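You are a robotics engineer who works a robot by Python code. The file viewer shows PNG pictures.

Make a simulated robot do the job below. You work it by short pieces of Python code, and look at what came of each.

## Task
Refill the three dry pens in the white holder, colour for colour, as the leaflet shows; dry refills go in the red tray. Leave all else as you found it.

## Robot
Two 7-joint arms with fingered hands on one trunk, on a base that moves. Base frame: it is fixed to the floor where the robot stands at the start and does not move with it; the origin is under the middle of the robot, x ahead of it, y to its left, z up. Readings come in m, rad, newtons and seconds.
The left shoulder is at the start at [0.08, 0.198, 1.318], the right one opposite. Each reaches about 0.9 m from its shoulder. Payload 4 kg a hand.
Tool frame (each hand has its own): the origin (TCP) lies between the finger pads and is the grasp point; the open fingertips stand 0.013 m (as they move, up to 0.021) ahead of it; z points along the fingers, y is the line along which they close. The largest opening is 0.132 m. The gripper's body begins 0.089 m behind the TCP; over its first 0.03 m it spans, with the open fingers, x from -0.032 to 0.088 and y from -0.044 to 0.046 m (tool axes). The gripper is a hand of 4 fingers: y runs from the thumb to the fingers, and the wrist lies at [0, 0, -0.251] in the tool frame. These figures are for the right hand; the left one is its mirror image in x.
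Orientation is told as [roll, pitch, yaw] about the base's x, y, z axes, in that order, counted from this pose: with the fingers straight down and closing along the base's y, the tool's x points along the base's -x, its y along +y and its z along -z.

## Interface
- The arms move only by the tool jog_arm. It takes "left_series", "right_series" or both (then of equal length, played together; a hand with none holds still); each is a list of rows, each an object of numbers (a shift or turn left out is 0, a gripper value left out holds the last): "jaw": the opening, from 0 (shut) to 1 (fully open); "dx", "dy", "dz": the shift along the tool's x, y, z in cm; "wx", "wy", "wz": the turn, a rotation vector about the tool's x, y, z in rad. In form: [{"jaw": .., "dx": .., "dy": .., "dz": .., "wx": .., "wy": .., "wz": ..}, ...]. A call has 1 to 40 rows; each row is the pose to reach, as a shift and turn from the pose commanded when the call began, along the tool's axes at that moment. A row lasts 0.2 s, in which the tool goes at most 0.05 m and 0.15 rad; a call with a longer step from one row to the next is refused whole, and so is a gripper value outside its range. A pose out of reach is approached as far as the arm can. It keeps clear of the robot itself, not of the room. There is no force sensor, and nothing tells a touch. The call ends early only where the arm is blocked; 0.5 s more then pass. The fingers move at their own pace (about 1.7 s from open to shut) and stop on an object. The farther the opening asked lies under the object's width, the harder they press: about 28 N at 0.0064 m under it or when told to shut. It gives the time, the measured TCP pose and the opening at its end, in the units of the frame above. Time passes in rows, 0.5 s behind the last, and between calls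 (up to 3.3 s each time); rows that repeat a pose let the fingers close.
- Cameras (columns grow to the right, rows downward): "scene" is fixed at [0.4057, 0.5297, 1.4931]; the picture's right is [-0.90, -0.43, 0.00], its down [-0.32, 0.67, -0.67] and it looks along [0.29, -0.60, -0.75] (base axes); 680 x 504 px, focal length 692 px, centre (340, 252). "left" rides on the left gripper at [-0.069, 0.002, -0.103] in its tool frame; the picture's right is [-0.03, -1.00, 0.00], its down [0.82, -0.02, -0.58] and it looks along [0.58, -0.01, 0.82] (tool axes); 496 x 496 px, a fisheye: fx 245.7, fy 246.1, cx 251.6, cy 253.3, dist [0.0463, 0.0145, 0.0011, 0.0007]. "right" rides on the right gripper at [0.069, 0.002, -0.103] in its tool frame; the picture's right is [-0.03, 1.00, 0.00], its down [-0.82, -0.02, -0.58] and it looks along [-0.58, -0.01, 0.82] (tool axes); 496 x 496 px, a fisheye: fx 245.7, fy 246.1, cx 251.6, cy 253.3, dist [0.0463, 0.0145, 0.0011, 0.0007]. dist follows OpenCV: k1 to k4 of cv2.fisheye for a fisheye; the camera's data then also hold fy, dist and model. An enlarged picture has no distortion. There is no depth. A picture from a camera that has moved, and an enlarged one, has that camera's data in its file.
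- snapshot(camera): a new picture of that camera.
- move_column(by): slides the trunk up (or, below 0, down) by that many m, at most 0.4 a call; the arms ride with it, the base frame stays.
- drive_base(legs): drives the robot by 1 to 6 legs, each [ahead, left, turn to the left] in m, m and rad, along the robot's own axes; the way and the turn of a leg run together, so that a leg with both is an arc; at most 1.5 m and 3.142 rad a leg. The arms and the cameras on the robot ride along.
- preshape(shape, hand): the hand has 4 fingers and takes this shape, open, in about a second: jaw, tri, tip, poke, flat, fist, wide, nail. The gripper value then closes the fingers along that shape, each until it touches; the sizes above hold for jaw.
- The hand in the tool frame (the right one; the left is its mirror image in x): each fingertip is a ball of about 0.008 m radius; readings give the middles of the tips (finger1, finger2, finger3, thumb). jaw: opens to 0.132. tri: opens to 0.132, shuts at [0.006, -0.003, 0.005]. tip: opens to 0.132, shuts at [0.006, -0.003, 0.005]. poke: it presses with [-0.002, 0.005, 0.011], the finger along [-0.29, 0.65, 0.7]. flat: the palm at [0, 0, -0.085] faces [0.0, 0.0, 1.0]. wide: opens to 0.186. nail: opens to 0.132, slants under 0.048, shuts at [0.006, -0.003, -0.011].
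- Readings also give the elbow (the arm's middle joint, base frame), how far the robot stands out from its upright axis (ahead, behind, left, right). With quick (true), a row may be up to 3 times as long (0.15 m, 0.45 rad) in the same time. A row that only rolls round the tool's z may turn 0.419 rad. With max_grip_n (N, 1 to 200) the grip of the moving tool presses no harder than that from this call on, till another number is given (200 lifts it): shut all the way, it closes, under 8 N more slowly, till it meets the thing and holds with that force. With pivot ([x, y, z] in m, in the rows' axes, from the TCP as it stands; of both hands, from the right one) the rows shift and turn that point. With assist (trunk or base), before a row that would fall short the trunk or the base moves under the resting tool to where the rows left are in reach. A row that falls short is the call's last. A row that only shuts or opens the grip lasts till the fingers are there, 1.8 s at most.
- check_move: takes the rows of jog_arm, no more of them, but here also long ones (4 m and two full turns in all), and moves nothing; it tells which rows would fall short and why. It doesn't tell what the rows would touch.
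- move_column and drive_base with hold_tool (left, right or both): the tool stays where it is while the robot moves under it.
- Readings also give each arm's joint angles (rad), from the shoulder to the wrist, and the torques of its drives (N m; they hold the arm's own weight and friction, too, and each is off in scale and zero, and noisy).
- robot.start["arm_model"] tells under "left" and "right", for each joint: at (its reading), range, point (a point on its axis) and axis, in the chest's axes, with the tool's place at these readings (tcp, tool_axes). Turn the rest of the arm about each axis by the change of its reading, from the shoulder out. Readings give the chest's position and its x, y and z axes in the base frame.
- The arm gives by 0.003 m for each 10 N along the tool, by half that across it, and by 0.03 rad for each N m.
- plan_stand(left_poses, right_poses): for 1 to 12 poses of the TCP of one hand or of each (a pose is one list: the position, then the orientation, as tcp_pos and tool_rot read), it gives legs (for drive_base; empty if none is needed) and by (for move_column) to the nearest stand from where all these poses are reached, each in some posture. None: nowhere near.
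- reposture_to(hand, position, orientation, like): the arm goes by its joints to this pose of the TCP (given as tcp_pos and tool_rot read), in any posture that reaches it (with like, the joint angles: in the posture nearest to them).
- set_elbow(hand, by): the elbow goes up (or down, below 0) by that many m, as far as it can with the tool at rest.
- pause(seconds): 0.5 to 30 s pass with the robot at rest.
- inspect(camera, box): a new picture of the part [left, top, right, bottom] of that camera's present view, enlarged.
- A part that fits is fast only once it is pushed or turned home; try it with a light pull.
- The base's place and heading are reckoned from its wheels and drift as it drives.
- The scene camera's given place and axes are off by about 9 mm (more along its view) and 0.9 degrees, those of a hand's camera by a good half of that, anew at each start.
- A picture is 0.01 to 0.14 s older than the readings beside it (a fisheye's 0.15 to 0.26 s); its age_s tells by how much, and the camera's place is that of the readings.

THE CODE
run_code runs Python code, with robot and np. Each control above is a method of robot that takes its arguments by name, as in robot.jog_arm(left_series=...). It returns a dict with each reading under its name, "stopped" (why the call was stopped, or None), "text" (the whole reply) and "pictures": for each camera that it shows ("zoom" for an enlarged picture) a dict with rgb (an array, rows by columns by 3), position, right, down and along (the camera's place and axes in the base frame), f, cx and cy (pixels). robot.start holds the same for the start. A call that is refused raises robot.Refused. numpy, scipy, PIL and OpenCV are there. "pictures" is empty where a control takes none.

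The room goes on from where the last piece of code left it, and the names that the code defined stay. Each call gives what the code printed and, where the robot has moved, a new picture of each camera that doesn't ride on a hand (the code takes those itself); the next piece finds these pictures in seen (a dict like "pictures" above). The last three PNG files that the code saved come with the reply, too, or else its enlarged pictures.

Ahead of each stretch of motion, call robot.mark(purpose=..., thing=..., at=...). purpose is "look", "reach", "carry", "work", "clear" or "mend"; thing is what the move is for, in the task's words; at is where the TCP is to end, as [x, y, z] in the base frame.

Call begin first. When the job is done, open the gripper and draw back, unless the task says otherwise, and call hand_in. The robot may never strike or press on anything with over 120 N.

Request:
begin()

```text
The code runs in /workdir/runs/start0.
time: 0.0
left_tcp_pos: [0.3711, 0.1123, 0.9234]
left_tool_rot: [-0.001, 0.0, -0.001]
left_finger_gap: 0.1321
left_shape: jaw
left_fingertips: [[-0.0178, 0.0741, 0.0049], [0.0181, 0.0743, 0.005], [0.0181, -0.0745, 0.0055], [-0.0181, -0.0743, 0.0047]]
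left_joint angles: [-0.283, -0.792, 1.422, 1.349, 2.065, 2.616, -2.365]
left_joint torques: [-0.74, 3.77, 14.44, 8.93, 0.1, 0.04, -0.09]
left_elbow: [0.0905, 0.1953, 1.0868]
right_tcp_pos: [0.3694, -0.1225, 0.9684]
right_tool_rot: [-0.001, 0.001, 0.001]
right_finger_gap: 0.1321
right_shape: jaw
right_fingertips: [[0.0179, 0.0741, 0.0047], [-0.0175, 0.0739, 0.005], [-0.0184, -0.074, 0.0043], [0.0186, -0.074, 0.0054]]
right_joint angles: [-0.255, -0.869, 1.607, 1.323, 1.847, 2.861, 0.532]
right_joint torques: [-0.08, 5.46, 11.37, 6.37, 0.05, 0.01, -0.03]
right_elbow: [0.0927, -0.1985, 1.1088]
trunk travel left (down, up): [-0.727, 0.113]
robot x, y, heading: [0.0005, -0.0003, -0.001]
stands out: [0.466, 0.275, 0.299, 0.296]
chest position: [0.003, -0.0006, 1.3177]
chest axes: [[1.0, 0.0, -0.001], [0.0, 1.0, 0.0], [0.001, 0.0, 1.0]]
at 0 s; pictures: scene
```

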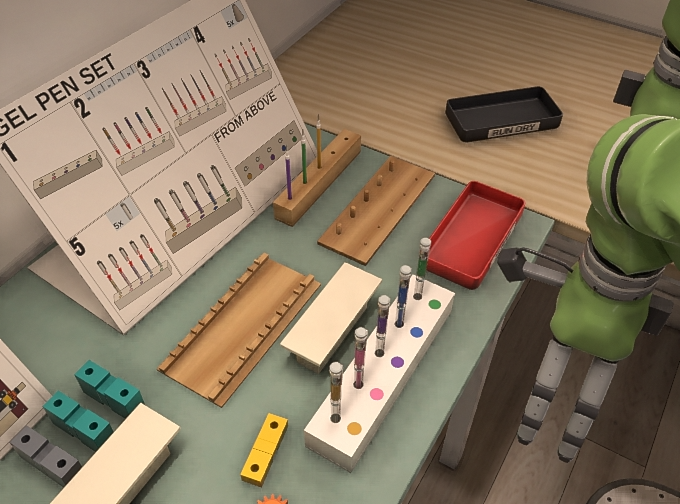

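```python
import numpy as np
from PIL import Image
print(robot.start.keys())
print(robot.start['text'] if 'text' in robot.start else '')
def save(p,name):
    Image.fromarray(p['rgb']).save(name)
def zoom(cam,box,name):
    r=robot.inspect(camera=cam,box=box)
    p=r['pictures']['zoom']
    save(p,name)
    return p
z=zoom('scene',[0,0,320,340],'a.png')
print({k:v for k,v in z.items() if k!='rgb'},z['rgb'].shape)
z=zoom('scene',[280,220,480,480],'b.png')
z=zoom('scene',[250,90,460,280],'c.png')
```

```text
dict_keys(['stopped', 'text', 'time', 'left_tcp_pos', 'left_tool_rot', 'left_finger_gap', 'left_shape', 'left_fingertips', 'left_joint angles', 'left_joint torques', 'left_elbow', 'right_tcp_pos', 'right_tool_rot', 'right_finger_gap', 'right_shape', 'right_fingertips', 'right_joint angles', 'right_joint torques', 'right_elbow', 'trunk travel left (down, up)', 'robot x, y, heading', 'stands out', 'chest position', 'chest axes', 'pictures', 'arm_model'])
time: 0.0
left_tcp_pos: [0.3711, 0.1123, 0.9234]
left_tool_rot: [-0.001, 0.0, -0.001]
left_finger_gap: 0.1321
left_shape: jaw
left_fingertips: [[-0.0178, 0.0741, 0.0049], [0.0181, 0.0743, 0.005], [0.0181, -0.0745, 0.0055], [-0.0181, -0.0743, 0.0047]]
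left_joint angles: [-0.283, -0.792, 1.422, 1.349, 2.065, 2.616, -2.365]
left_joint torques: [-0.74, 3.77, 14.44, 8.93, 0.1, 0.04, -0.09]
left_elbow: [0.0905, 0.1953, 1.0868]
right_tcp_pos: [0.3694, -0.1225, 0.9684]
right_tool_rot: [-0.001, 0.001, 0.001]
right_finger_gap: 0.1321
right_shape: jaw
right_fingertips: [[0.0179, 0.0741, 0.0047], [-0.0175, 0.0739, 0.005], [-0.0184, -0.074, 0.0043], [0.0186, -0.074, 0.0054]]
right_joint angles: [-0.255, -0.869, 1.607, 1.323, 1.847, 2.861, 0.532]
right_joint torques: [-0.08, 5.46, 11.37, 6.37, 0.05, 0.01, -0.03]
right_elbow: [0.0927, -0.1985, 1.1088]
trunk travel left (down, up): [-0.727, 0.113]
robot x, y, heading: [0.0005, -0.0003, -0.001]
stands out: [0.466, 0.275, 0.299, 0.296]
chest position: [0.003, -0.0006, 1.3177]
chest axes: [[1.0, 0.0, -0.001], [0.0, 1.0, 0.0], [0.001, 0.0, 1.0]]
{'position': array([0.4057, 0.5297, 1.4931]), 'right': array([-0.9011, -0.4335,  0.    ]), 'down': array([-0.3237,  0.6728, -0.6652]), 'along': array([ 0.2884, -0.5995, -0.7466]), 'f': 1026.3, 'cx': 504.0, 'cy': 373.6, 'age_s': 0.114} (504, 680, 3)
at 0 s; pictures: a.png, b.png, c.png
```

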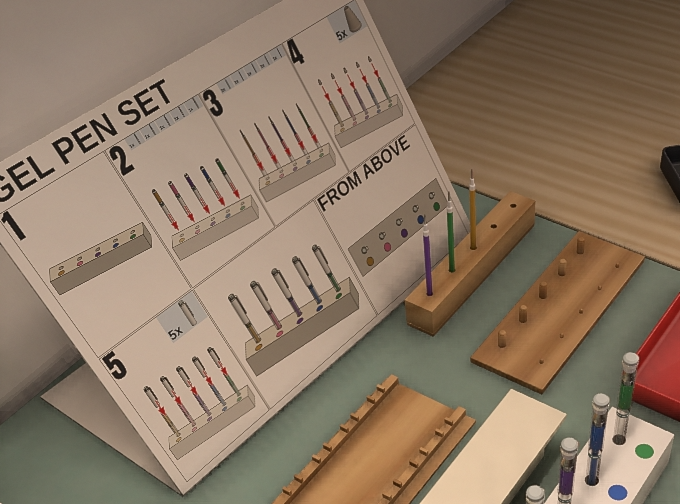

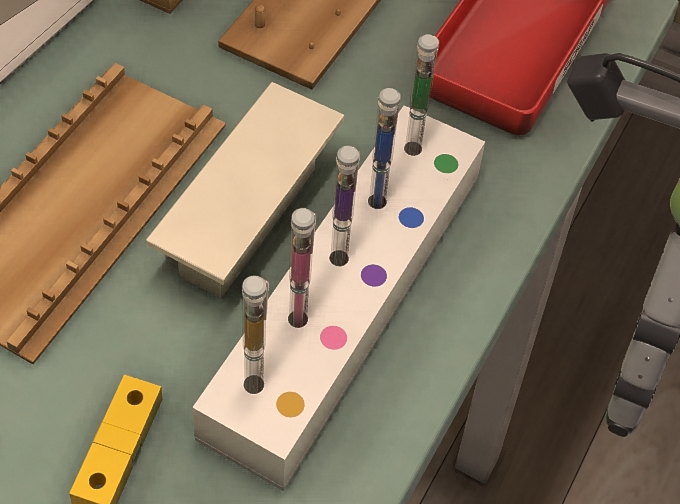

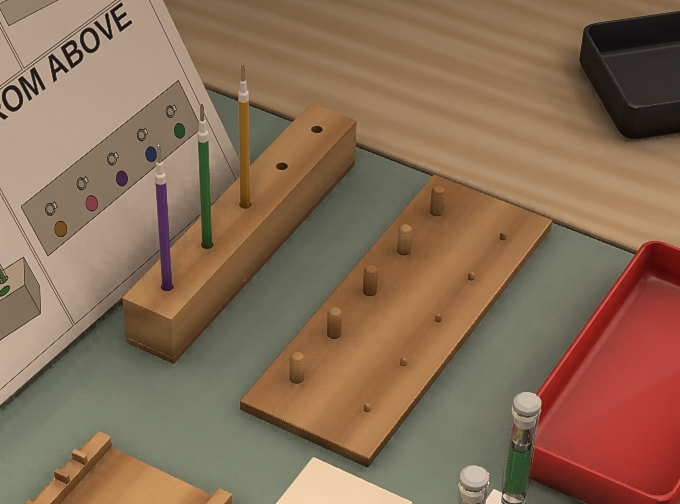

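```python
z=zoom('scene',[85,55,225,185],'a.png')
z=zoom('scene',[170,0,310,130],'b.png')
z=zoom('scene',[70,150,250,320],'c.png')
```

```text
at 0 s; pictures: a.png, b.png, c.png
```

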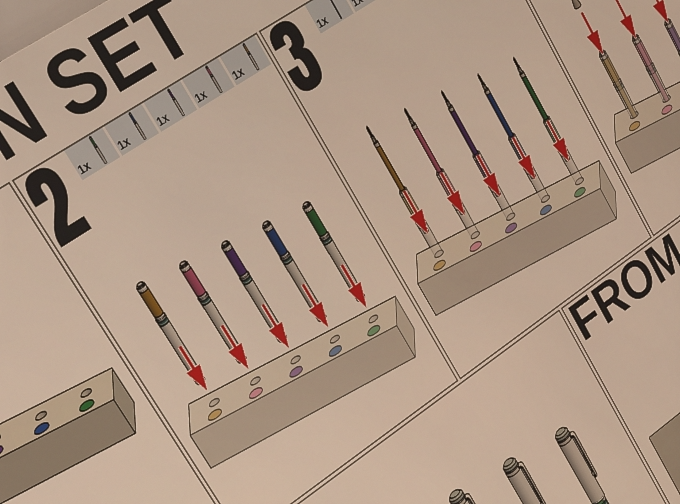

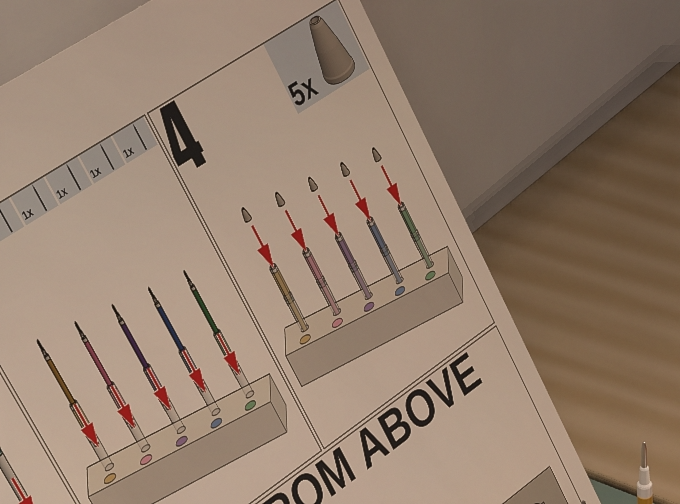

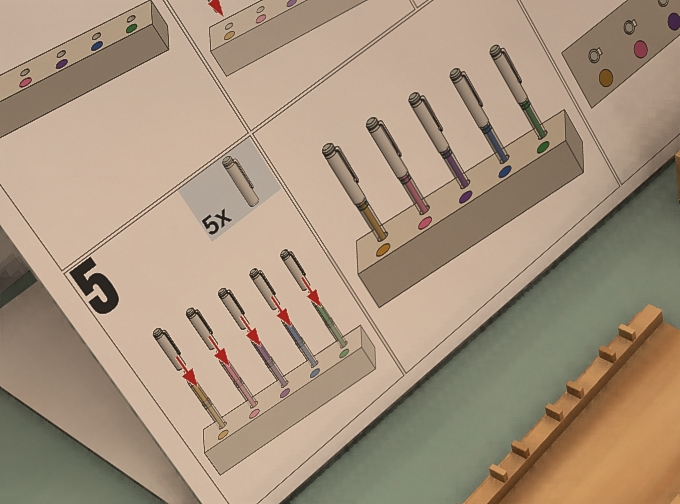

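```python
z=zoom('scene',[300,330,410,440],'a.png')
z=zoom('scene',[360,230,470,340],'b.png')
z=zoom('scene',[205,90,325,200],'c.png')
```

```text
at 0 s; pictures: a.png, b.png, c.png
```

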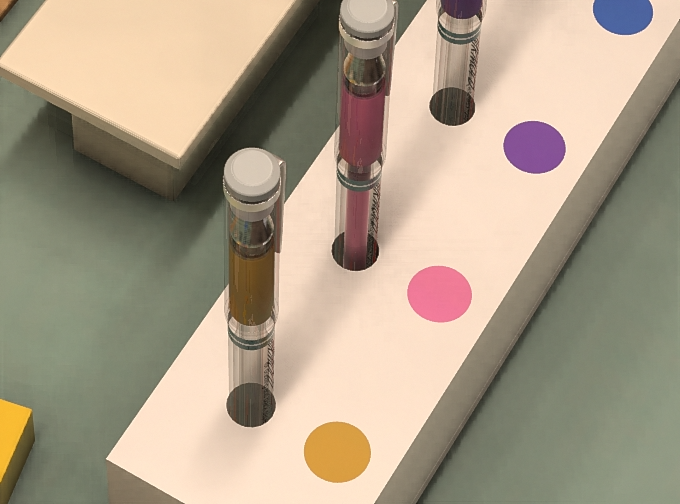

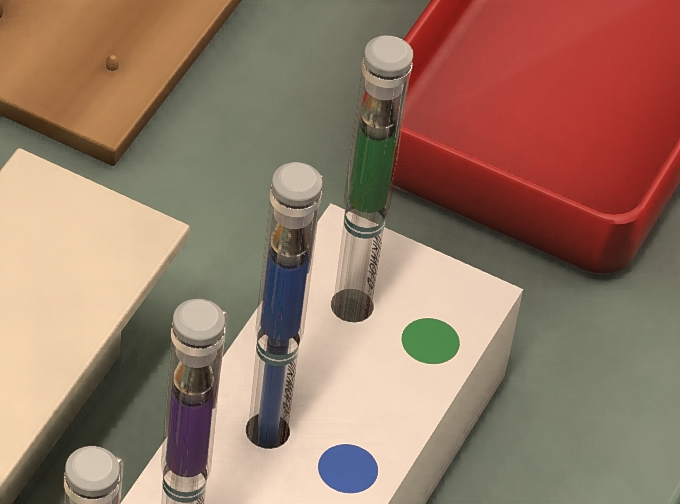

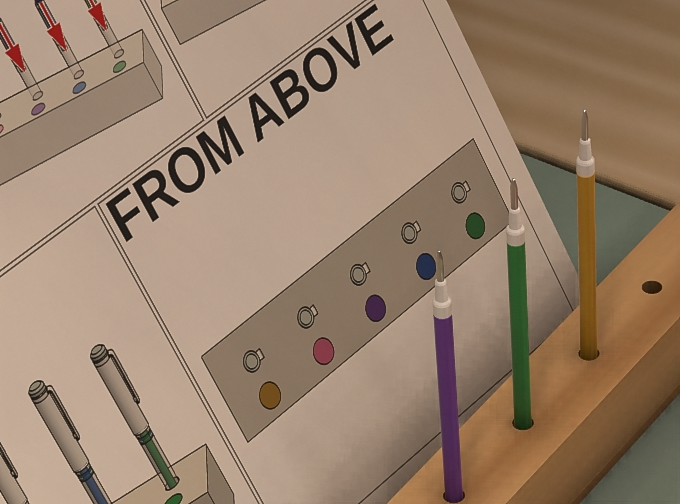

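```python
L=robot.snapshot(camera='left')['pictures']['left'];save(L,'a.png')
R=robot.snapshot(camera='right')['pictures']['right'];save(R,'b.png')
print({k:v for k,v in L.items() if k!='rgb'})
print({k:v for k,v in R.items() if k!='rgb'})
print(robot.start['arm_model'])
```

```text
{'position': array([0.4412, 0.114 , 1.0249]), 'right': array([ 2.480e-02, -9.997e-01,  9.000e-04]), 'down': array([-0.8155, -0.0197,  0.5784]), 'along': array([-0.5782, -0.0152, -0.8158]), 'f': 245.7, 'cx': 251.6, 'cy': 253.3, 'fy': 246.1, 'dist': array([0.0463, 0.0145, 0.0011, 0.0007]), 'model': 'fisheye', 'age_s': 0.179}
{'position': array([ 0.2982, -0.1196,  1.0714]), 'right': array([2.690e-02, 9.997e-01, 2.000e-04]), 'down': array([ 0.8173, -0.0222,  0.5758]), 'along': array([ 0.5757, -0.0153, -0.8176]), 'f': 245.7, 'cx': 251.6, 'cy': 253.3, 'fy': 246.1, 'dist': array([0.0463, 0.0145, 0.0011, 0.0007]), 'model': 'fisheye', 'age_s': 0.172}
{'left': {'at': [-0.28362, -0.79168, 1.42297, 1.34984, 2.06403, 2.6166, -2.36492], 'range': [[-1.8675, 1.8675], [-1.15192, 2.16421], [-0.45379, 1.65806], [0.03491, 2.56563], [-2.86234, 2.86234], [-2.86234, 2.86234], [-3.00197, 3.00197]], 'point': [[0.0786, 0.1976, 0.1003], [0.0787, 0.1976, 0.0002], [-0.0359, 0.231, -0.1179], [0.0873, 0.1951, -0.2321], [0.1871, 0.166, -0.2261], [0.3697, 0.1128, -0.1431], [0.3697, 0.1128, -0.2131]], 'axis': [[-0.001, 0.0, 1.0], [-0.2798, -0.9601, -0.0002], [-0.2798, -0.9601, -0.0002], [-0.2798, -0.9601, -0.0002], [-0.88, 0.2565, -0.3998], [-0.6183, 0.607, 0.4993], [-0.0011, 0.0003, 1.0]], 'slides': [False, False, False, False, False, False, False], 'tcp': [0.3699, 0.1127, -0.3945], 'tool_axes': [[-1.0, 0.0, -0.0011], [0.0, 1.0, -0.0003], [0.0011, -0.0003, -1.0]]}, 'right': {'at': [-0.25552, -0.86987, 1.60692, 1.32313, 1.84691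, 2.86007, 0.53163], 'range': [[-1.8675, 1.8675], [-1.15192, 2.16421], [-0.45379, 1.65806], [0.03491, 2.56563], [-2.86234, 2.86234], [-2.86234, 2.86234], [-3.00197, 3.00197]], 'point': [[0.0786, -0.1975, 0.1003], [0.0787, -0.1975, 0.0002], [-0.0453, -0.2299, -0.1082], [0.0898, -0.1947, -0.2082], [0.1896, -0.1686, -0.194], [0.3666, -0.1223, -0.0963], [0.3667, -0.1223, -0.1663]], 'axis': [[0.001, 0.0, -1.0], [0.2527, -0.9675, 0.0003], [0.2527, -0.9675, 0.0003], [0.2527, -0.9675, 0.0003], [0.8535, 0.223, 0.471], [0.7469, 0.439, -0.4994], [0.001, 0.0, -1.0]], 'slides': [False, False, False, False, False, False, False], 'tcp': [0.3669, -0.1223, -0.3476], 'tool_axes': [[-1.0, 0.0, -0.001], [0.0, 1.0, 0.0], [0.001, 0.0, -1.0]]}}
at 0 s; pictures: a.png, b.png
```

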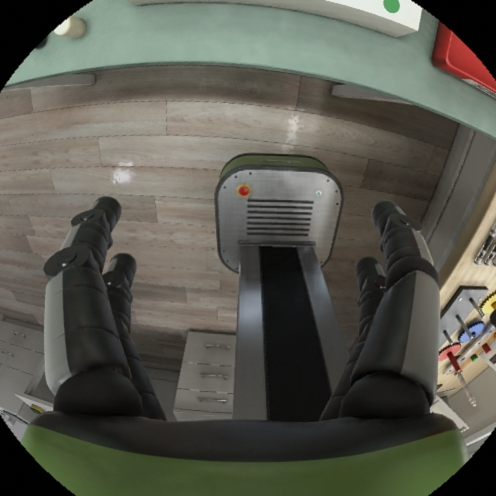

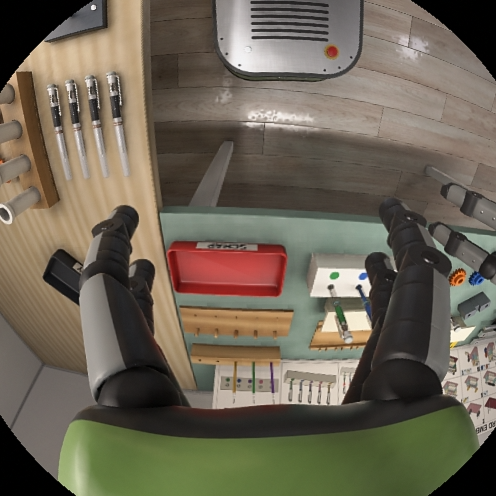

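```python
zR1=zoom('right',[150,200,400,420],'a.png')
print({k:v for k,v in zR1.items() if k!='rgb'},zR1['rgb'].shape)
zR2=zoom('right',[290,235,400,360],'b.png')
zR3=zoom('right',[170,290,310,410],'c.png')
```

```text
{'position': array([ 0.2982, -0.1196,  1.0714]), 'right': array([2.690e-02, 9.997e-01, 2.000e-04]), 'down': array([ 0.8173, -0.0222,  0.5758]), 'along': array([ 0.5757, -0.0153, -0.8176]), 'f': 384.1, 'cx': 193.2, 'cy': 125.3, 'age_s': 0.172} (496, 496, 3)
at 0 s; pictures: a.png, b.png, c.png
```

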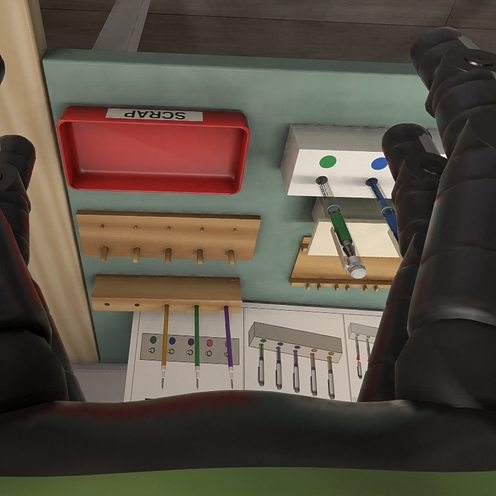

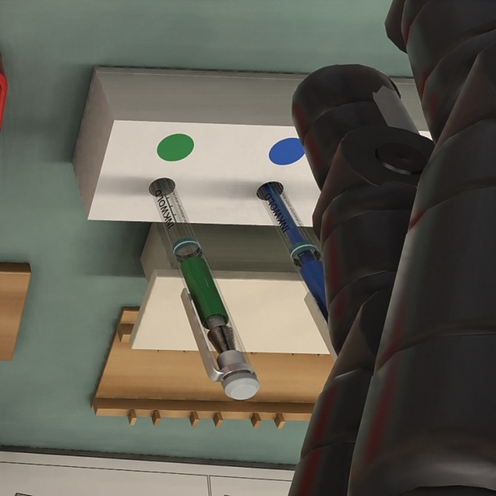

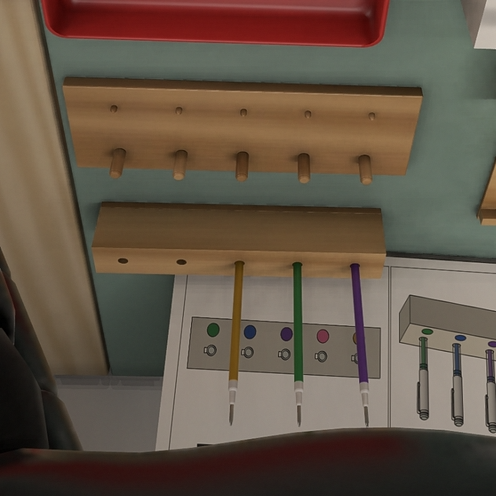

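```python
import cv2
from scipy.spatial.transform import Rotation as Rot
from scipy.optimize import least_squares
np.set_printoptions(precision=4,suppress=True,linewidth=160)
def ray(p,u,v):
    if p.get('model')=='fisheye':
        K=np.array([[p['f'],0,p['cx']],[0,p['fy'],p['cy']],[0,0,1.]])
        x,y=cv2.fisheye.undistortPoints(np.array([[[u,v]]],float),K,np.array(p['dist']))[0,0]
    else:
        x=(u-p['cx'])/p['f'];y=(v-p['cy'])/p['f']
    d=p['along']+x*p['right']+y*p['down']
    return np.array(p['position'],float),d/np.linalg.norm(d)
def proj(p,X):
    d=np.array(X)-p['position']
    c=np.array([d@p['right'],d@p['down'],d@p['along']])
    if p.get('model')=='fisheye':
        r=np.hypot(c[0],c[1]);th=np.arctan2(r,c[2]);k=p['dist']
        td=th*(1+k[0]*th**2+k[1]*th**4+k[2]*th**6+k[3]*th**8)
        return np.array([p['cx']+p['f']*td*c[0]/r,p['cy']+p['fy']*td*c[1]/r])
    return np.array([p['cx']+p['f']*c[0]/c[2],p['cy']+p['f']*c[1]/c[2]])
def tri(*obs):
    A=np.zeros((3,3));b=np.zeros(3);rs=[]
    for p,u,v in obs:
        o,d=ray(p,u,v);M=np.eye(3)-np.outer(d,d);A+=M;b+=M@o;rs.append((o,M))
    X=np.linalg.solve(A,b)
    return X,[round(float(np.linalg.norm(M@(X-o))),4) for o,M in rs]
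def onz(p,u,v,z):
    o,d=ray(p,u,v);return o+d*(z-o[2])/d[2]
zS1=zoom('scene',[280,220,480,480],'s1.png')
zS2=zoom('scene',[250,90,460,280],'s2.png')
print('green dot',tri((zS1,446,163),(zR2,175,147)))
print('blue dot',tri((zS1,411,217),(zR2,287,151)))
print('green hole',tri((zS1,413,148),(zR2,162,187)))
print('blue hole',tri((zS1,378,201),(zR2,270,190)))
print('green top',tri((zS1,428,42),(zR2,241,387)))
print('corner',tri((zS1,485,142),(zR2,114,120)))
for n,a,b in [('purple hole',(167,287),(355,265)),('green hole',(207,245),(297,264)),('orange hole',(246,205),(239,263)),('h4',(282,166),(181,262)),('h5',(317,129),(123,260)),
  ('purple tip',(159,145),(367,426)),('green tip',(202,104),(299,426)),('or tip',(243,66),(231,425)),
  ('peg1top',(296,356),(366,180)),('peg5top',(438,189),(115,175)),('speg1',(367,406),(372,117)),('speg5',(503,235),(113,109)),('board c',(369,459),(422,95)),('board c2',(551,221),(63,85))]:
    print(n,tri((zS2,*a),(zR3,*b)))
z=zoom('scene',[210,25,280,100],'a.png')
z=zoom('scene',[215,0,255,32],'b.png')
z=zoom('scene',[315,355,360,430],'c.png')
```

```text
green dot (array([ 0.5303, -0.0011,  0.8004]), [0.0025, 0.0025])
blue dot (array([0.5352, 0.0479, 0.7992]), [0.0023, 0.0023])
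green hole (array([ 0.5537, -0.0029,  0.8006]), [0.0022, 0.0022])
blue hole (array([0.5582, 0.0459, 0.7995]), [0.0019, 0.0019])
green top (array([ 0.5529, -0.004 ,  0.9014]), [0.0012, 0.0012])
corner (array([ 0.5138, -0.0289,  0.8007]), [0.0032, 0.0032])
purple hole (array([ 0.7842, -0.0902,  0.7971]), [0.0012, 0.0012])
green hole (array([ 0.78  , -0.129 ,  0.7979]), [0.0009, 0.0009])
orange hole (array([ 0.7751, -0.1674,  0.7991]), [0.0006, 0.0006])
h4 (array([ 0.7711, -0.2056,  0.8002]), [0.0007, 0.0007])
h5 (array([ 0.7666, -0.2435,  0.801 ]), [0.0009, 0.0009])
purple tip (array([ 0.7833, -0.0909,  0.8941]), [0.0026, 0.0026])
green tip (array([ 0.779 , -0.1292,  0.8949]), [0.0022, 0.0022])
or tip (array([ 0.7745, -0.1671,  0.8952]), [0.0017, 0.0017])
peg1top (array([ 0.7034, -0.0839,  0.7869]), [0.0, 0.0])
peg5top (array([ 0.6857, -0.2363,  0.7924]), [0.0005, 0.0005])
speg1 (array([ 0.6599, -0.08  ,  0.773 ]), [0.0008, 0.0008])
speg5 (array([ 0.6429, -0.233 ,  0.7772]), [0.0013, 0.0013])
board c (array([ 0.6453, -0.0502,  0.7688]), [0.0012, 0.0012])
board c2 (array([ 0.6229, -0.2586,  0.7756]), [0.0017, 0.0017])
at 0 s; pictures: a.png, b.png, c.png
```

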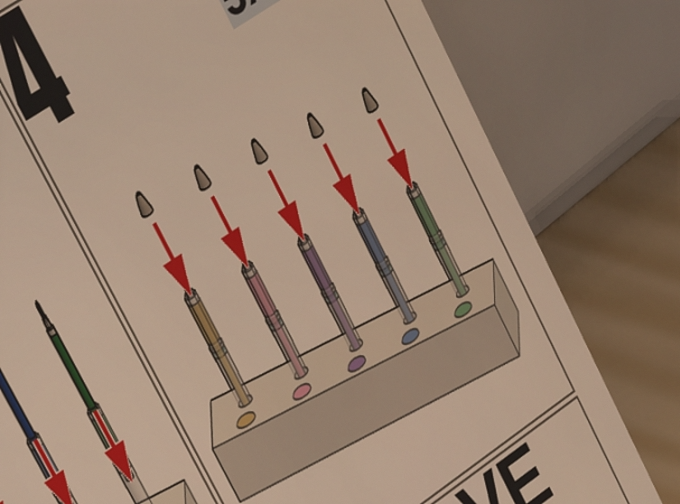

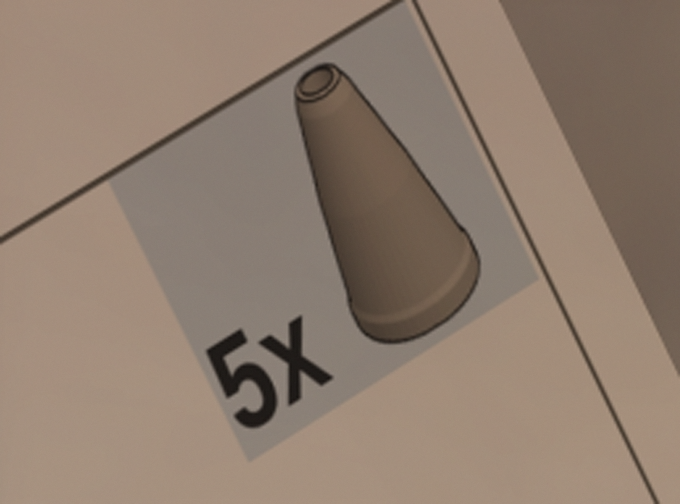

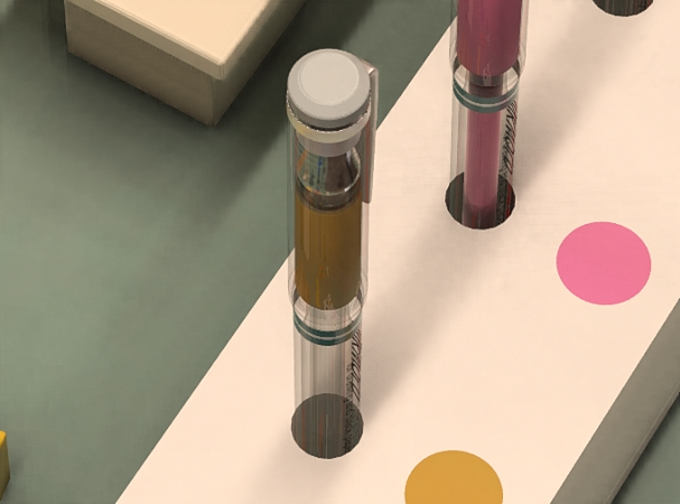

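```python
z=zoom('scene',[490,330,650,470],'a.png')
z=zoom('right',[370,150,496,290],'b.png')
z=zoom('left',[40,180,180,330],'c.png')
```

```text
at 0 s; pictures: a.png, b.png, c.png
```

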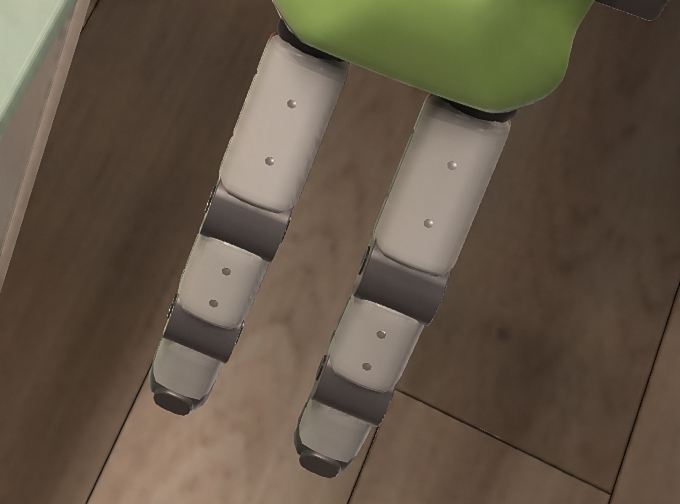

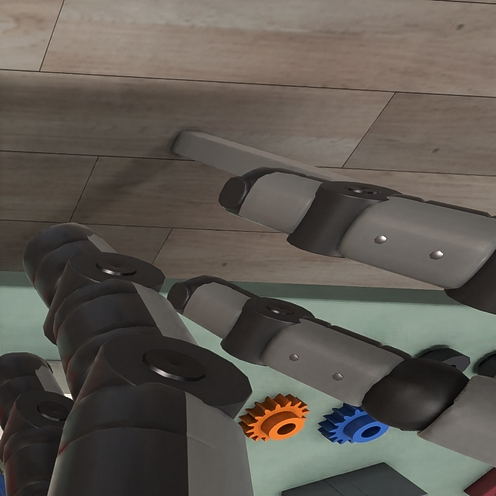

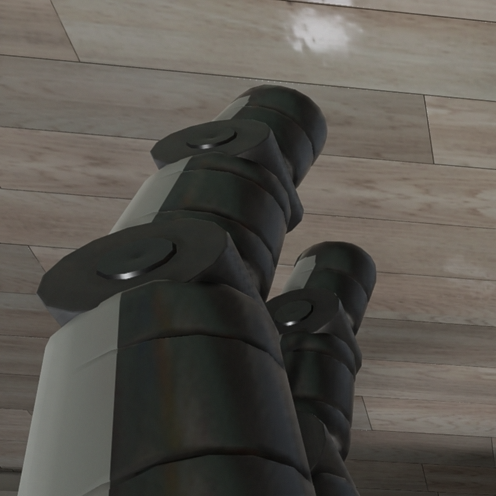

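```python
robot.mark(purpose='reach',thing='green pen cap',at=[0.553,-0.003,0.885])
r=robot.preshape(shape='tri',hand='right')
print(r['text'])
robot.mark(purpose='reach',thing='green pen barrel',at=[0.553,-0.003,0.82])
r=robot.preshape(shape='tip',hand='left')
print(r['text'])
R=robot.snapshot(camera='right')['pictures']['right'];save(R,'b.png')
L=robot.snapshot(camera='left')['pictures']['left'];save(L,'a.png')
```

```text
time: 0.9
left_tcp_pos: [0.3706, 0.1125, 0.922]
left_tool_rot: [-0.001, 0.002, -0.001]
left_finger_gap: 0.1321
left_shape: jaw
left_fingertips: [[-0.0178, 0.0741, 0.0049], [0.0181, 0.0743, 0.005], [0.0181, -0.0745, 0.0055], [-0.0181, -0.0743, 0.0047]]
left_joint angles: [-0.284, -0.794, 1.424, 1.349, 2.063, 2.618, -2.365]
left_joint torques: [-0.71, 3.77, 14.61, 8.74, 0.1, 0.07, -0.12]
left_elbow: [0.0905, 0.1953, 1.0868]
right_tcp_pos: [0.3689, -0.1225, 0.9683]
right_tool_rot: [-0.001, 0.001, 0.001]
right_finger_gap: 0.1321
right_shape: tri
right_fingertips: [[0.0179, 0.0741, 0.0047], [-0.0175, 0.0739, 0.005], [-0.0184, -0.074, 0.0043], [0.0186, -0.074, 0.0054]]
right_joint angles: [-0.255, -0.871, 1.607, 1.323, 1.847, 2.861, 0.531]
right_joint torques: [-0.13, 5.27, 11.47, 6.42, 0.06, 0.0, -0.03]
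right_elbow: [0.0927, -0.1985, 1.1088]
trunk travel left (down, up): [-0.727, 0.113]
robot x, y, heading: [0.0005, -0.0003, -0.001]
stands out: [0.466, 0.275, 0.299, 0.296]
chest position: [0.0029, -0.0006, 1.3177]
chest axes: [[1.0, 0.0, -0.0009], [0.0, 1.0, 0.0], [0.0009, 0.0, 1.0]]
time: 1.8
left_tcp_pos: [0.3708, 0.1125, 0.922]
left_tool_rot: [-0.001, 0.002, -0.001]
left_finger_gap: 0.1321
left_shape: tip
left_fingertips: [[-0.0178, 0.0741, 0.0049], [0.0181, 0.0743, 0.005], [0.0181, -0.0745, 0.0055], [-0.0181, -0.0743, 0.0047]]
left_joint angles: [-0.284, -0.792, 1.424, 1.349, 2.063, 2.618, -2.365]
left_joint torques: [-0.52, 3.74, 14.38, 9.08, 0.09, 0.04, -0.09]
left_elbow: [0.0905, 0.1953, 1.0868]
right_tcp_pos: [0.369, -0.1226, 0.9683]
right_tool_rot: [-0.001, 0.001, 0.001]
right_finger_gap: 0.1321
right_shape: tri
right_fingertips: [[0.0179, 0.0741, 0.0047], [-0.0175, 0.0739, 0.005], [-0.0184, -0.074, 0.0043], [0.0186, -0.074, 0.0054]]
right_joint angles: [-0.255, -0.871, 1.607, 1.323, 1.847, 2.861, 0.531]
right_joint torques: [-0.18, 5.32, 11.46, 6.39, 0.09, 0.02, -0.04]
right_elbow: [0.0927, -0.1985, 1.1088]
trunk travel left (down, up): [-0.727, 0.113]
robot x, y, heading: [0.0005, -0.0003, -0.001]
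stands out: [0.466, 0.275, 0.299, 0.296]
chest position: [0.003, -0.0006, 1.3177]
chest axes: [[1.0, 0.0, -0.001], [0.0, 1.0, 0.0], [0.001, 0.0, 1.0]]
at 2 s; pictures: scene, b.png, a.png
```

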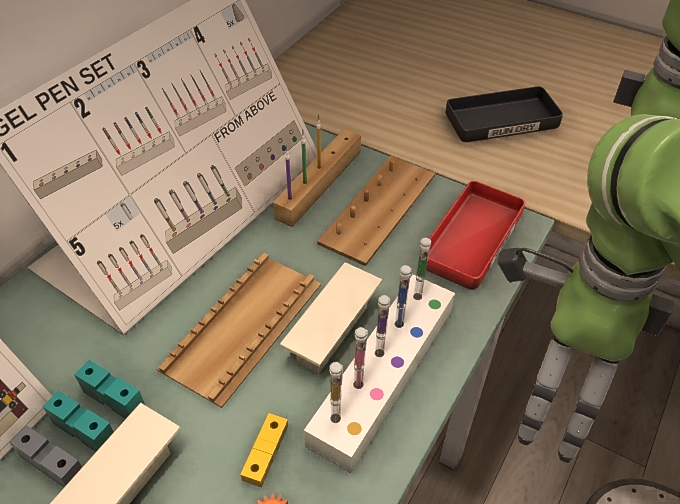

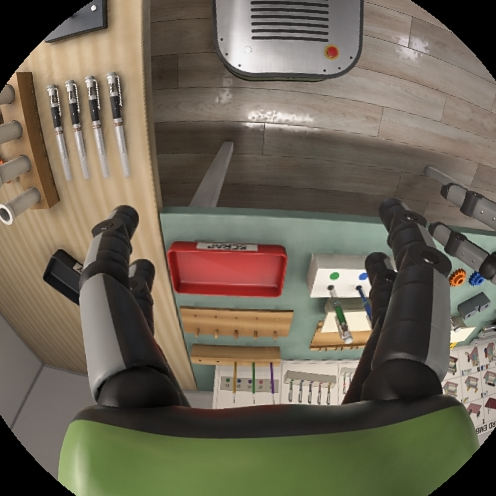

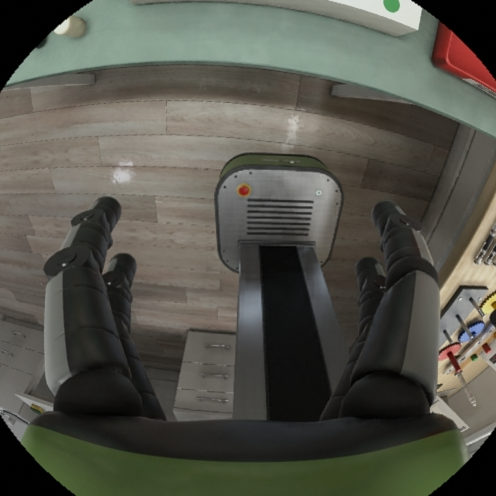

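```python
R0=np.diag([-1.,1,-1])
def rpy2R(rpy): return Rot.from_euler('xyz',rpy).as_matrix()@R0
def R2rpy(R): return Rot.from_matrix(R@R0.T).as_euler('xyz')
def ori(yaw=0,pitch=0,roll=0): return rpy2R(np.radians([roll,pitch,yaw]))
last=r
def meas(h,rr=None):
    rr=rr or last
    return np.array(rr[h+'_tcp_pos']),rpy2R(rr[h+'_tool_rot'])
cmd={h:meas(h) for h in('left','right')}
def row(h,p,R,jaw=None,base=None):
    p0,Rc=base or cmd[h]
    d=Rc.T@(np.array(p)-p0)*100
    w=Rot.from_matrix(Rc.T@R).as_rotvec()
    o=dict(dx=float(d[0]),dy=float(d[1]),dz=float(d[2]),wx=float(w[0]),wy=float(w[1]),wz=float(w[2]))
    if jaw is not None:o['jaw']=float(jaw)
    return o
def chk(h,poses):
    rr=robot.check_move(**{h+'_series':[row(h,p,R) for p,R in poses]})
    return rr['text']
for yaw,pitch in[(0,-90),(0,-70),(0,-50),(-30,-90),(-30,-70),(-30,-50)]:
    print(yaw,pitch,chk('left',[([0.42,0.05,0.87],ori(yaw,pitch)),([0.55,0.0,0.82],ori(yaw,pitch)),([0.57,0.19,0.82],ori(yaw,pitch))]))
for yaw in(0,90,-90,45):
    print(yaw,chk('right',[([0.553,0.0,0.98],ori(yaw)),([0.57,0.21,0.88],ori(yaw)),([0.57,0.21,1.03],ori(yaw)),([0.78,-0.16,1.0],ori(yaw)),([0.78,-0.09,0.87],ori(yaw)),([0.66,-0.08,0.78],ori(yaw))]))
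S=seen['scene']
for n,u,v in[('edge',553,222),('edge',400,503),('leaf',124,333),('leaf',270,222),('holder bot',350,472),('holder bot',305,445),('tray',474,288),('tray',523,207)]:
    print(n,onz(S,u,v,0.765))
for n,u,v in [('or',254,384),('pink',298,319),('pur',339,257),('blue',378,201),('gr',413,148),('c',194,406),('c',285,457),('c',485,142)]:
    print(n,onz(zS1,u,v,0.80))
```

```text
0 -90 every row is in reach
left fingertips at the last pose, as now bent (base frame): [[0.575, 0.264, 0.839], [0.575, 0.265, 0.803], [0.575, 0.117, 0.803], [0.575, 0.116, 0.839]]
0 -70 every row is in reach
left fingertips at the last pose, as now bent (base frame): [[0.581, 0.264, 0.836], [0.569, 0.265, 0.803], [0.569, 0.117, 0.802], [0.581, 0.116, 0.836]]
0 -50 left hand would fall short: row 2 (row 2: the arm would meet the other arm; short by 0.012 m and 0.0 rad; another posture of the arm reaches the last pose; with assist the robot looks for a place from which the rows are in reach)
left fingertips at the last pose, as now bent (base frame): [[0.585, 0.265, 0.832], [0.562, 0.265, 0.804], [0.563, 0.117, 0.804], [0.586, 0.117, 0.832]]
-30 -90 left hand would fall short: row 1, 2, 3 (row 1: joint 5 at its end (1 is at the shoulder); short by 0.044 m and 0.75 rad; another posture of the arm reaches the last pose; with assist the robot looks for a place from which the rows are in reach)
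left fingertips at the last pose, as now bent (base frame): [[0.611, 0.252, 0.839], [0.611, 0.252, 0.803], [0.538, 0.124, 0.803], [0.538, 0.124, 0.839]]
-30 -70 left hand would fall short: row 1, 2, 3 (row 1: joint 5 at its end (1 is at the shoulder); short by 0.033 m and 0.471 rad; another posture of the arm reaches the last pose; with assist the robot looks for a place from which the rows are in reach)
left fingertips at the last pose, as now bent (base frame): [[0.616, 0.249, 0.836], [0.606, 0.255, 0.803], [0.532, 0.127, 0.802], [0.543, 0.121, 0.836]]
-30 -50 left hand would fall short: row 1, 2, 3 (row 1: joint 5 at its end (1 is at the shoulder); short by 0.014 m and 0.157 rad; another posture of the arm reaches the last pose; with assist the robot looks for a place from which the rows are in reach)
left fingertips at the last pose, as now bent (base frame): [[0.62, 0.247, 0.832], [0.6, 0.258, 0.804], [0.527, 0.13, 0.804], [0.547, 0.119, 0.832]]
0 right hand would fall short: row 2, 3, 4, 5, 6 (row 2: the arm would meet the other arm; short by 0.056 m and 0.0 rad; the last pose is in reach with the trunk moved by -0.05 m; with assist the robot looks for a place from which the rows are in reach)
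right fingertips at the last pose, as now bent (base frame): [[0.641, -0.006, 0.777], [0.677, -0.006, 0.777], [0.677, -0.154, 0.776], [0.641, -0.154, 0.776]]
90 right hand would fall short: row 2, 3, 4, 5, 6 (row 2: the arm would meet the other arm; short by 0.062 m and 0.0 rad; the last pose is in reach with the trunk moved by -0.05 m; with assist the robot looks for a place from which the rows are in reach)
right fingertips at the last pose, as now bent (base frame): [[0.585, -0.098, 0.776], [0.585, -0.062, 0.776], [0.733, -0.062, 0.777], [0.733, -0.098, 0.777]]
-90 right hand would fall short: row 2, 3, 4, 5, 6 (row 2: joint 7 at its end (1 is at the shoulder); short by 0.065 m and 0.0 rad; the last pose is in reach with the trunk moved by -0.05 m; with assist the robot looks for a place from which the rows are in reach)
right fingertips at the last pose, as now bent (base frame): [[0.733, -0.062, 0.777], [0.733, -0.098, 0.777], [0.585, -0.098, 0.776], [0.585, -0.062, 0.776]]
45 right hand would fall short: row 2, 3, 4, 5, 6 (row 2: the arm would meet the other arm; short by 0.055 m and 0.0 rad; the last pose is in reach with the trunk moved by -0.05 m; with assist the robot looks for a place from which the rows are in reach)
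right fingertips at the last pose, as now bent (base frame): [[0.594, -0.04, 0.776], [0.62, -0.015, 0.776], [0.724, -0.12, 0.776], [0.699, -0.145, 0.776]]
edge [ 0.4313 -0.2433  0.765 ]
edge [0.4742 0.2399 0.765 ]
leaf [0.8752 0.1892 0.765 ]
leaf [ 0.8049 -0.0635  0.765 ]
holder bot [0.5368 0.2318 0.765 ]
holder bot [0.5961 0.225  0.765 ]
tray [ 0.4963 -0.0747  0.765 ]
tray [ 0.4795 -0.2547  0.765 ]
or [0.5712 0.1967 0.8   ]
pink [0.5664 0.1474 0.8   ]
pur [0.5619 0.097  0.8   ]
blue [0.5564 0.0477 0.8   ]
gr [ 0.552  -0.0016  0.8   ]
c [0.5957 0.2237 0.8   ]
c [0.5366 0.2291 0.8   ]
c [ 0.5112 -0.0268  0.8   ]
at 2 s; pictures: scene
```

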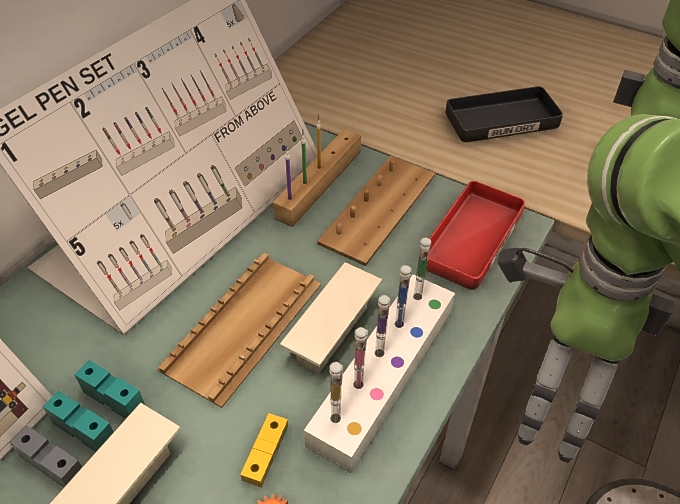

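```python
AM=robot.start['arm_model']
def fk(h,q):
    m=AM[h];T=np.eye(4);pts=[]
    for i in range(7):
        a=np.array(m['axis'][i]);a=a/np.linalg.norm(a);p=np.array(m['point'][i])
        pts.append(T[:3,:3]@p+T[:3,3])
        Ri=Rot.from_rotvec(a*(q[i]-m['at'][i])).as_matrix()
        Ti=np.eye(4);Ti[:3,:3]=Ri;Ti[:3,3]=p-Ri@p;T=T@Ti
    return T[:3,:3]@np.array(m['tcp'])+T[:3,3],T[:3,:3]@np.array(m['tool_axes']).T,np.array(pts)
def ik(h,p,R,q0,chest):
    rg=np.array(AM[h]['range'])
    def f(q):
        a,b,_=fk(h,q)
        return np.r_[(a+chest-p)*10,Rot.from_matrix(b@R.T).as_rotvec(),0.003*(q-q0)]
    s=least_squares(f,np.clip(q0,rg[:,0]+1e-3,rg[:,1]-1e-3),bounds=(rg[:,0],rg[:,1]))
    return s.x,np.linalg.norm(s.fun[:6])
def P(p,yaw=0,pitch=0,roll=0): return list(map(float,p))+list(map(float,np.radians([roll,pitch,yaw])))
RP=[P([0.553,0,0.87],85),P([0.571,0.215,0.87],85),P([0.571,0.215,1.02],85),P([0.78,-0.07,0.87],85),P([0.78,-0.07,1.0],85),P([0.775,-0.15,1.0],85),P([0.66,-0.06,0.78],85),P([0.54,-0.15,0.86],85)]
print(robot.plan_stand(right_poses=RP)['text'])
for yaw,pitch in[(0,-90),(-5,-70),(-30,-70),(-45,-60)]:
    LP=[P([0.553,0,0.82],yaw,pitch),P([0.571,0.197,0.82],yaw,pitch),P([0.50,0.0,0.84],yaw,pitch)]
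    print(yaw,pitch,robot.plan_stand(left_poses=LP,right_poses=RP)['text'])
```

```text
legs: [[0.15, 0.075, 0.0], [0.0, 0.0, 0.262]]
by: 0.0
0 -90 legs: [[0.075, 0.075, 0.0], [0.0, 0.0, 0.262]]
by: -0.1
-5 -70 legs: [[0.15, 0.075, 0.0], [0.0, 0.0, 0.262]]
by: 0.0
-30 -70 legs: [[0.15, 0.075, 0.0], [0.0, 0.0, 0.262]]
by: 0.0
-45 -60 legs: [[0.15, 0.075, 0.0], [0.0, 0.0, 0.262]]
by: 0.0
at 2 s; pictures: scene
```

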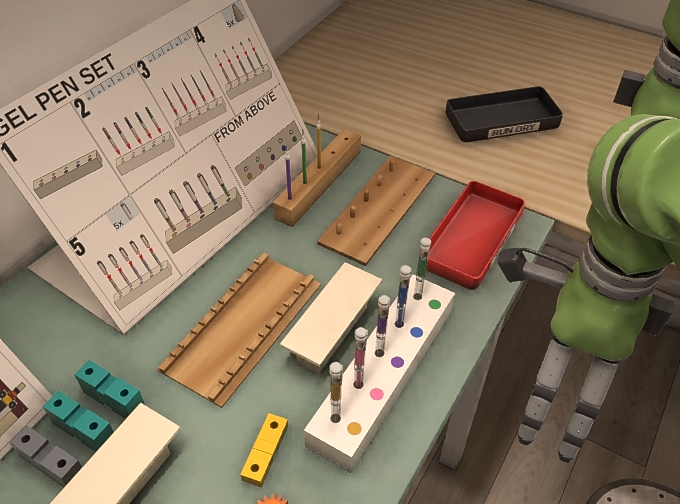

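```python
from scipy.spatial.transform import Slerp
def path(h,wps,jaw=None,v=0.04,w=0.13,n=None,ease=True):
    """wps: list of (p,R); returns list of (p,R) rows"""
    pts=[cmd[h]]+[(np.array(p,float),R) for p,R in wps]
    seg=[max(np.linalg.norm(b[0]-a[0])/v,np.linalg.norm(Rot.from_matrix(a[1].T@b[1]).as_rotvec())/w,1e-6) for a,b in zip(pts,pts[1:])]
    out=[]
    cnt=[int(np.ceil(s-1e-6)) or 1 for s in seg]
    if n is not None and n>sum(cnt):
        while sum(cnt)<n:
            i=int(np.argmax(np.array(seg)/np.array(cnt)));cnt[i]+=1
    for (a,b),k in zip(zip(pts,pts[1:]),cnt):
        rv=Rot.from_matrix(a[1].T@b[1]).as_rotvec()
        for i in range(1,k+1):
            t=i/k
            out.append((a[0]+(b[0]-a[0])*t,a[1]@Rot.from_rotvec(rv*t).as_matrix()))
    return out
LOG=[]
def play(left=None,right=None,ljaw=None,rjaw=None,quiet=False,**kw):
    global last
    n=max(len(left or []),len(right or []))
    args={}
    for h,ps,j in(('left',left,ljaw),('right',right,rjaw)):
        if ps is None and j is None: continue
        ps=list(ps or [cmd[h]])
        n=max(n,1)
        ps=ps+[ps[-1]]*(n-len(ps))
        js=list(j)+[j[-1]]*(n-len(j)) if isinstance(j,(list,tuple)) else [j]*n
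        args[h+'_series']=[row(h,p,R,jj) for (p,R),jj in zip(ps,js)]
        args['_'+h]=ps[-1]
    fin={h:args.pop('_'+h) for h in('left','right') if '_'+h in args}
    last=robot.jog_arm(**args,**kw)
    LOG.append(last)
    for h in fin: cmd[h]=fin[h]
    if last['stopped'] or 'short' in last['text']: print('!!',last['stopped'],last['text'])
    if not quiet:
        for h in fin:
            p,R=meas(h)
            print(h,'t',last['time'],'tcp',p,'err mm',np.round((p-cmd[h][0])*1000,1),'rot err',np.round(Rot.from_matrix(R@cmd[h][1].T).as_rotvec(),3),'gap',last[h+'_finger_gap'])
            print('   tips',last[h+'_fingertips'],'q',last[h+'_joint angles'])
    return last
robot.mark(purpose='reach',thing='green pen cap',at=[0.43,-0.12,1.06])
play(right=path('right',[([0.43,-0.12,1.06],ori(70))]),rjaw=0.25,ljaw=0.25)
R=robot.snapshot(camera='right')['pictures']['right'];save(R,'b.png')
L=robot.snapshot(camera='left')['pictures']['left'];save(L,'a.png')
print(last['text'])
```

```text
!! None time: 3.4
left_tcp_pos: [0.3702, 0.113, 0.9225]
left_tool_rot: [-0.001, 0.002, -0.001]
left_finger_gap: 0.0455
left_shape: tip
left_fingertips: [[-0.0183, 0.027, 0.0064], [0.0179, 0.0271, 0.0068], [0.0181, -0.0269, 0.0063], [-0.0185, -0.0359, 0.0057]]
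left_joint angles: [-0.283, -0.798, 1.428, 1.351, 2.063, 2.62, -2.367]
left_joint torques: [-0.49, 3.84, 14.43, 8.94, 0.08, 0.09, -0.13]
left_elbow: [0.088, 0.192, 1.0859]
right_tcp_pos: [0.3738, -0.1219, 0.9776]
right_tool_rot: [0.002, -0.001, 0.137]
right_finger_gap: 0.0459
right_shape: tri
right_fingertips: [[0.0176, 0.0271, 0.0065], [-0.0178, 0.0275, 0.0055], [-0.0181, -0.0267, 0.0057], [0.0177, -0.0361, 0.0049]]
right_joint angles: [-0.253, -0.876, 1.679, 1.255, 1.868, 2.84, 0.41]
right_joint torques: [-0.13, 5.46, 11.71, 6.47, 0.04, -0.02, -0.02]
right_elbow: [0.0969, -0.1933, 1.1165]
right hand out of reach, approached as far as the arm can: row 2 (row 2: joint 3, 6 at its end (1 is at the shoulder); short by 0.011 m and 0.105 rad)
left joints allow a turn about the tool's z of: [0.698, -5.585]
right joints allow a turn about the tool's z of: [2.618, -3.316]
trunk travel left (down, up): [-0.727, 0.113]
robot x, y, heading: [0.0005, -0.0003, -0.001]
stands out: [0.466, 0.275, 0.299, 0.296]
chest position: [0.0029, -0.0006, 1.3177]
chest axes: [[1.0, 0.0, -0.0009], [0.0, 1.0, 0.0], [0.0009, 0.0, 1.0]]
left t 3.4 tcp [0.3702 0.113  0.9225] err mm [-0.6  0.5  0.5] rot err [0. 0. 0.] gap 0.0455
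   tips [[-0.0183, 0.027, 0.0064], [0.0179, 0.0271, 0.0068], [0.0181, -0.0269, 0.0063], [-0.0185, -0.0359, 0.0057]] q [-0.283, -0.798, 1.428, 1.351, 2.063, 2.62, -2.367]
right t 3.4 tcp [ 0.3738 -0.1219  0.9776] err mm [-56.2  -1.9 -82.4] rot err [ 0.002  0.001 -1.085] gap 0.0459
   tips [[0.0176, 0.0271, 0.0065], [-0.0178, 0.0275, 0.0055], [-0.0181, -0.0267, 0.0057], [0.0177, -0.0361, 0.0049]] q [-0.253, -0.876, 1.679, 1.255, 1.868, 2.84, 0.41]
time: 3.4
left_tcp_pos: [0.3702, 0.113, 0.9225]
left_tool_rot: [-0.001, 0.002, -0.001]
left_finger_gap: 0.0455
left_shape: tip
left_fingertips: [[-0.0183, 0.027, 0.0064], [0.0179, 0.0271, 0.0068], [0.0181, -0.0269, 0.0063], [-0.0185, -0.0359, 0.0057]]
left_joint angles: [-0.283, -0.798, 1.428, 1.351, 2.063, 2.62, -2.367]
left_joint torques: [-0.49, 3.84, 14.43, 8.94, 0.08, 0.09, -0.13]
left_elbow: [0.088, 0.192, 1.0859]
right_tcp_pos: [0.3738, -0.1219, 0.9776]
right_tool_rot: [0.002, -0.001, 0.137]
right_finger_gap: 0.0459
right_shape: tri
right_fingertips: [[0.0176, 0.0271, 0.0065], [-0.0178, 0.0275, 0.0055], [-0.0181, -0.0267, 0.0057], [0.0177, -0.0361, 0.0049]]
right_joint angles: [-0.253, -0.876, 1.679, 1.255, 1.868, 2.84, 0.41]
right_joint torques: [-0.13, 5.46, 11.71, 6.47, 0.04, -0.02, -0.02]
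right_elbow: [0.0969, -0.1933, 1.1165]
right hand out of reach, approached as far as the arm can: row 2 (row 2: joint 3, 6 at its end (1 is at the shoulder); short by 0.011 m and 0.105 rad)
left joints allow a turn about the tool's z of: [0.698, -5.585]
right joints allow a turn about the tool's z of: [2.618, -3.316]
trunk travel left (down, up): [-0.727, 0.113]
robot x, y, heading: [0.0005, -0.0003, -0.001]
stands out: [0.466, 0.275, 0.299, 0.296]
chest position: [0.0029, -0.0006, 1.3177]
chest axes: [[1.0, 0.0, -0.0009], [0.0, 1.0, 0.0], [0.0009, 0.0, 1.0]]
at 4 s; pictures: scene, b.png, a.png
```

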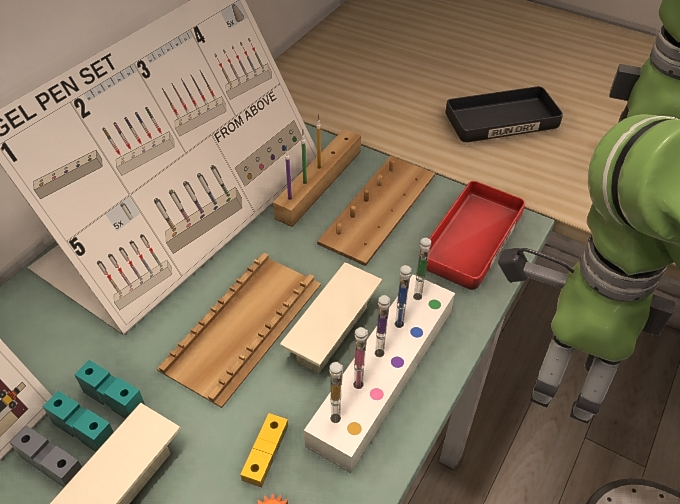

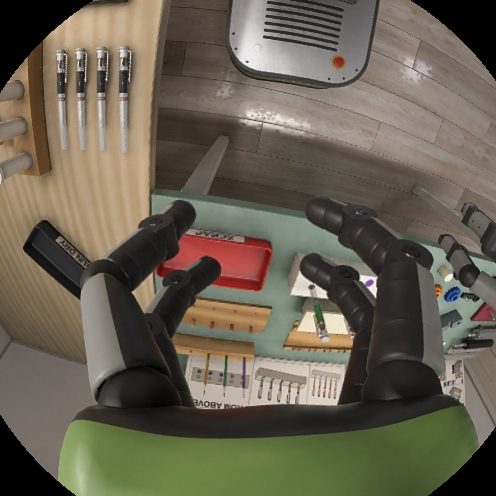

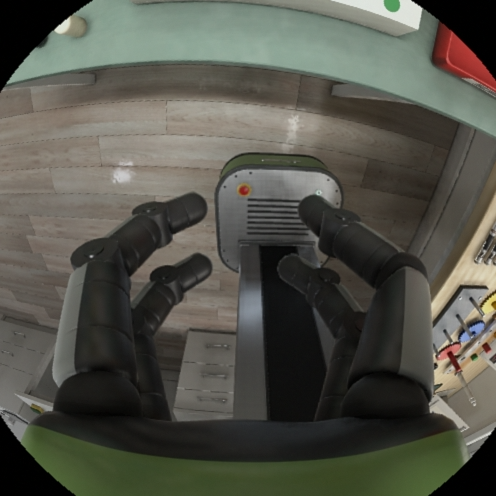

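```python
rr=robot.snapshot(camera='scene')
print(rr.keys()); print(rr['text'])
z=zoom('right',[70,180,250,410],'a.png')
z=zoom('right',[270,180,450,410],'b.png')
z=zoom('scene',[500,330,640,440],'c.png')
```

```text
dict_keys(['stopped', 'text', 'taken', 'pictures'])
taken
at 4 s; pictures: a.png, b.png, c.png
```

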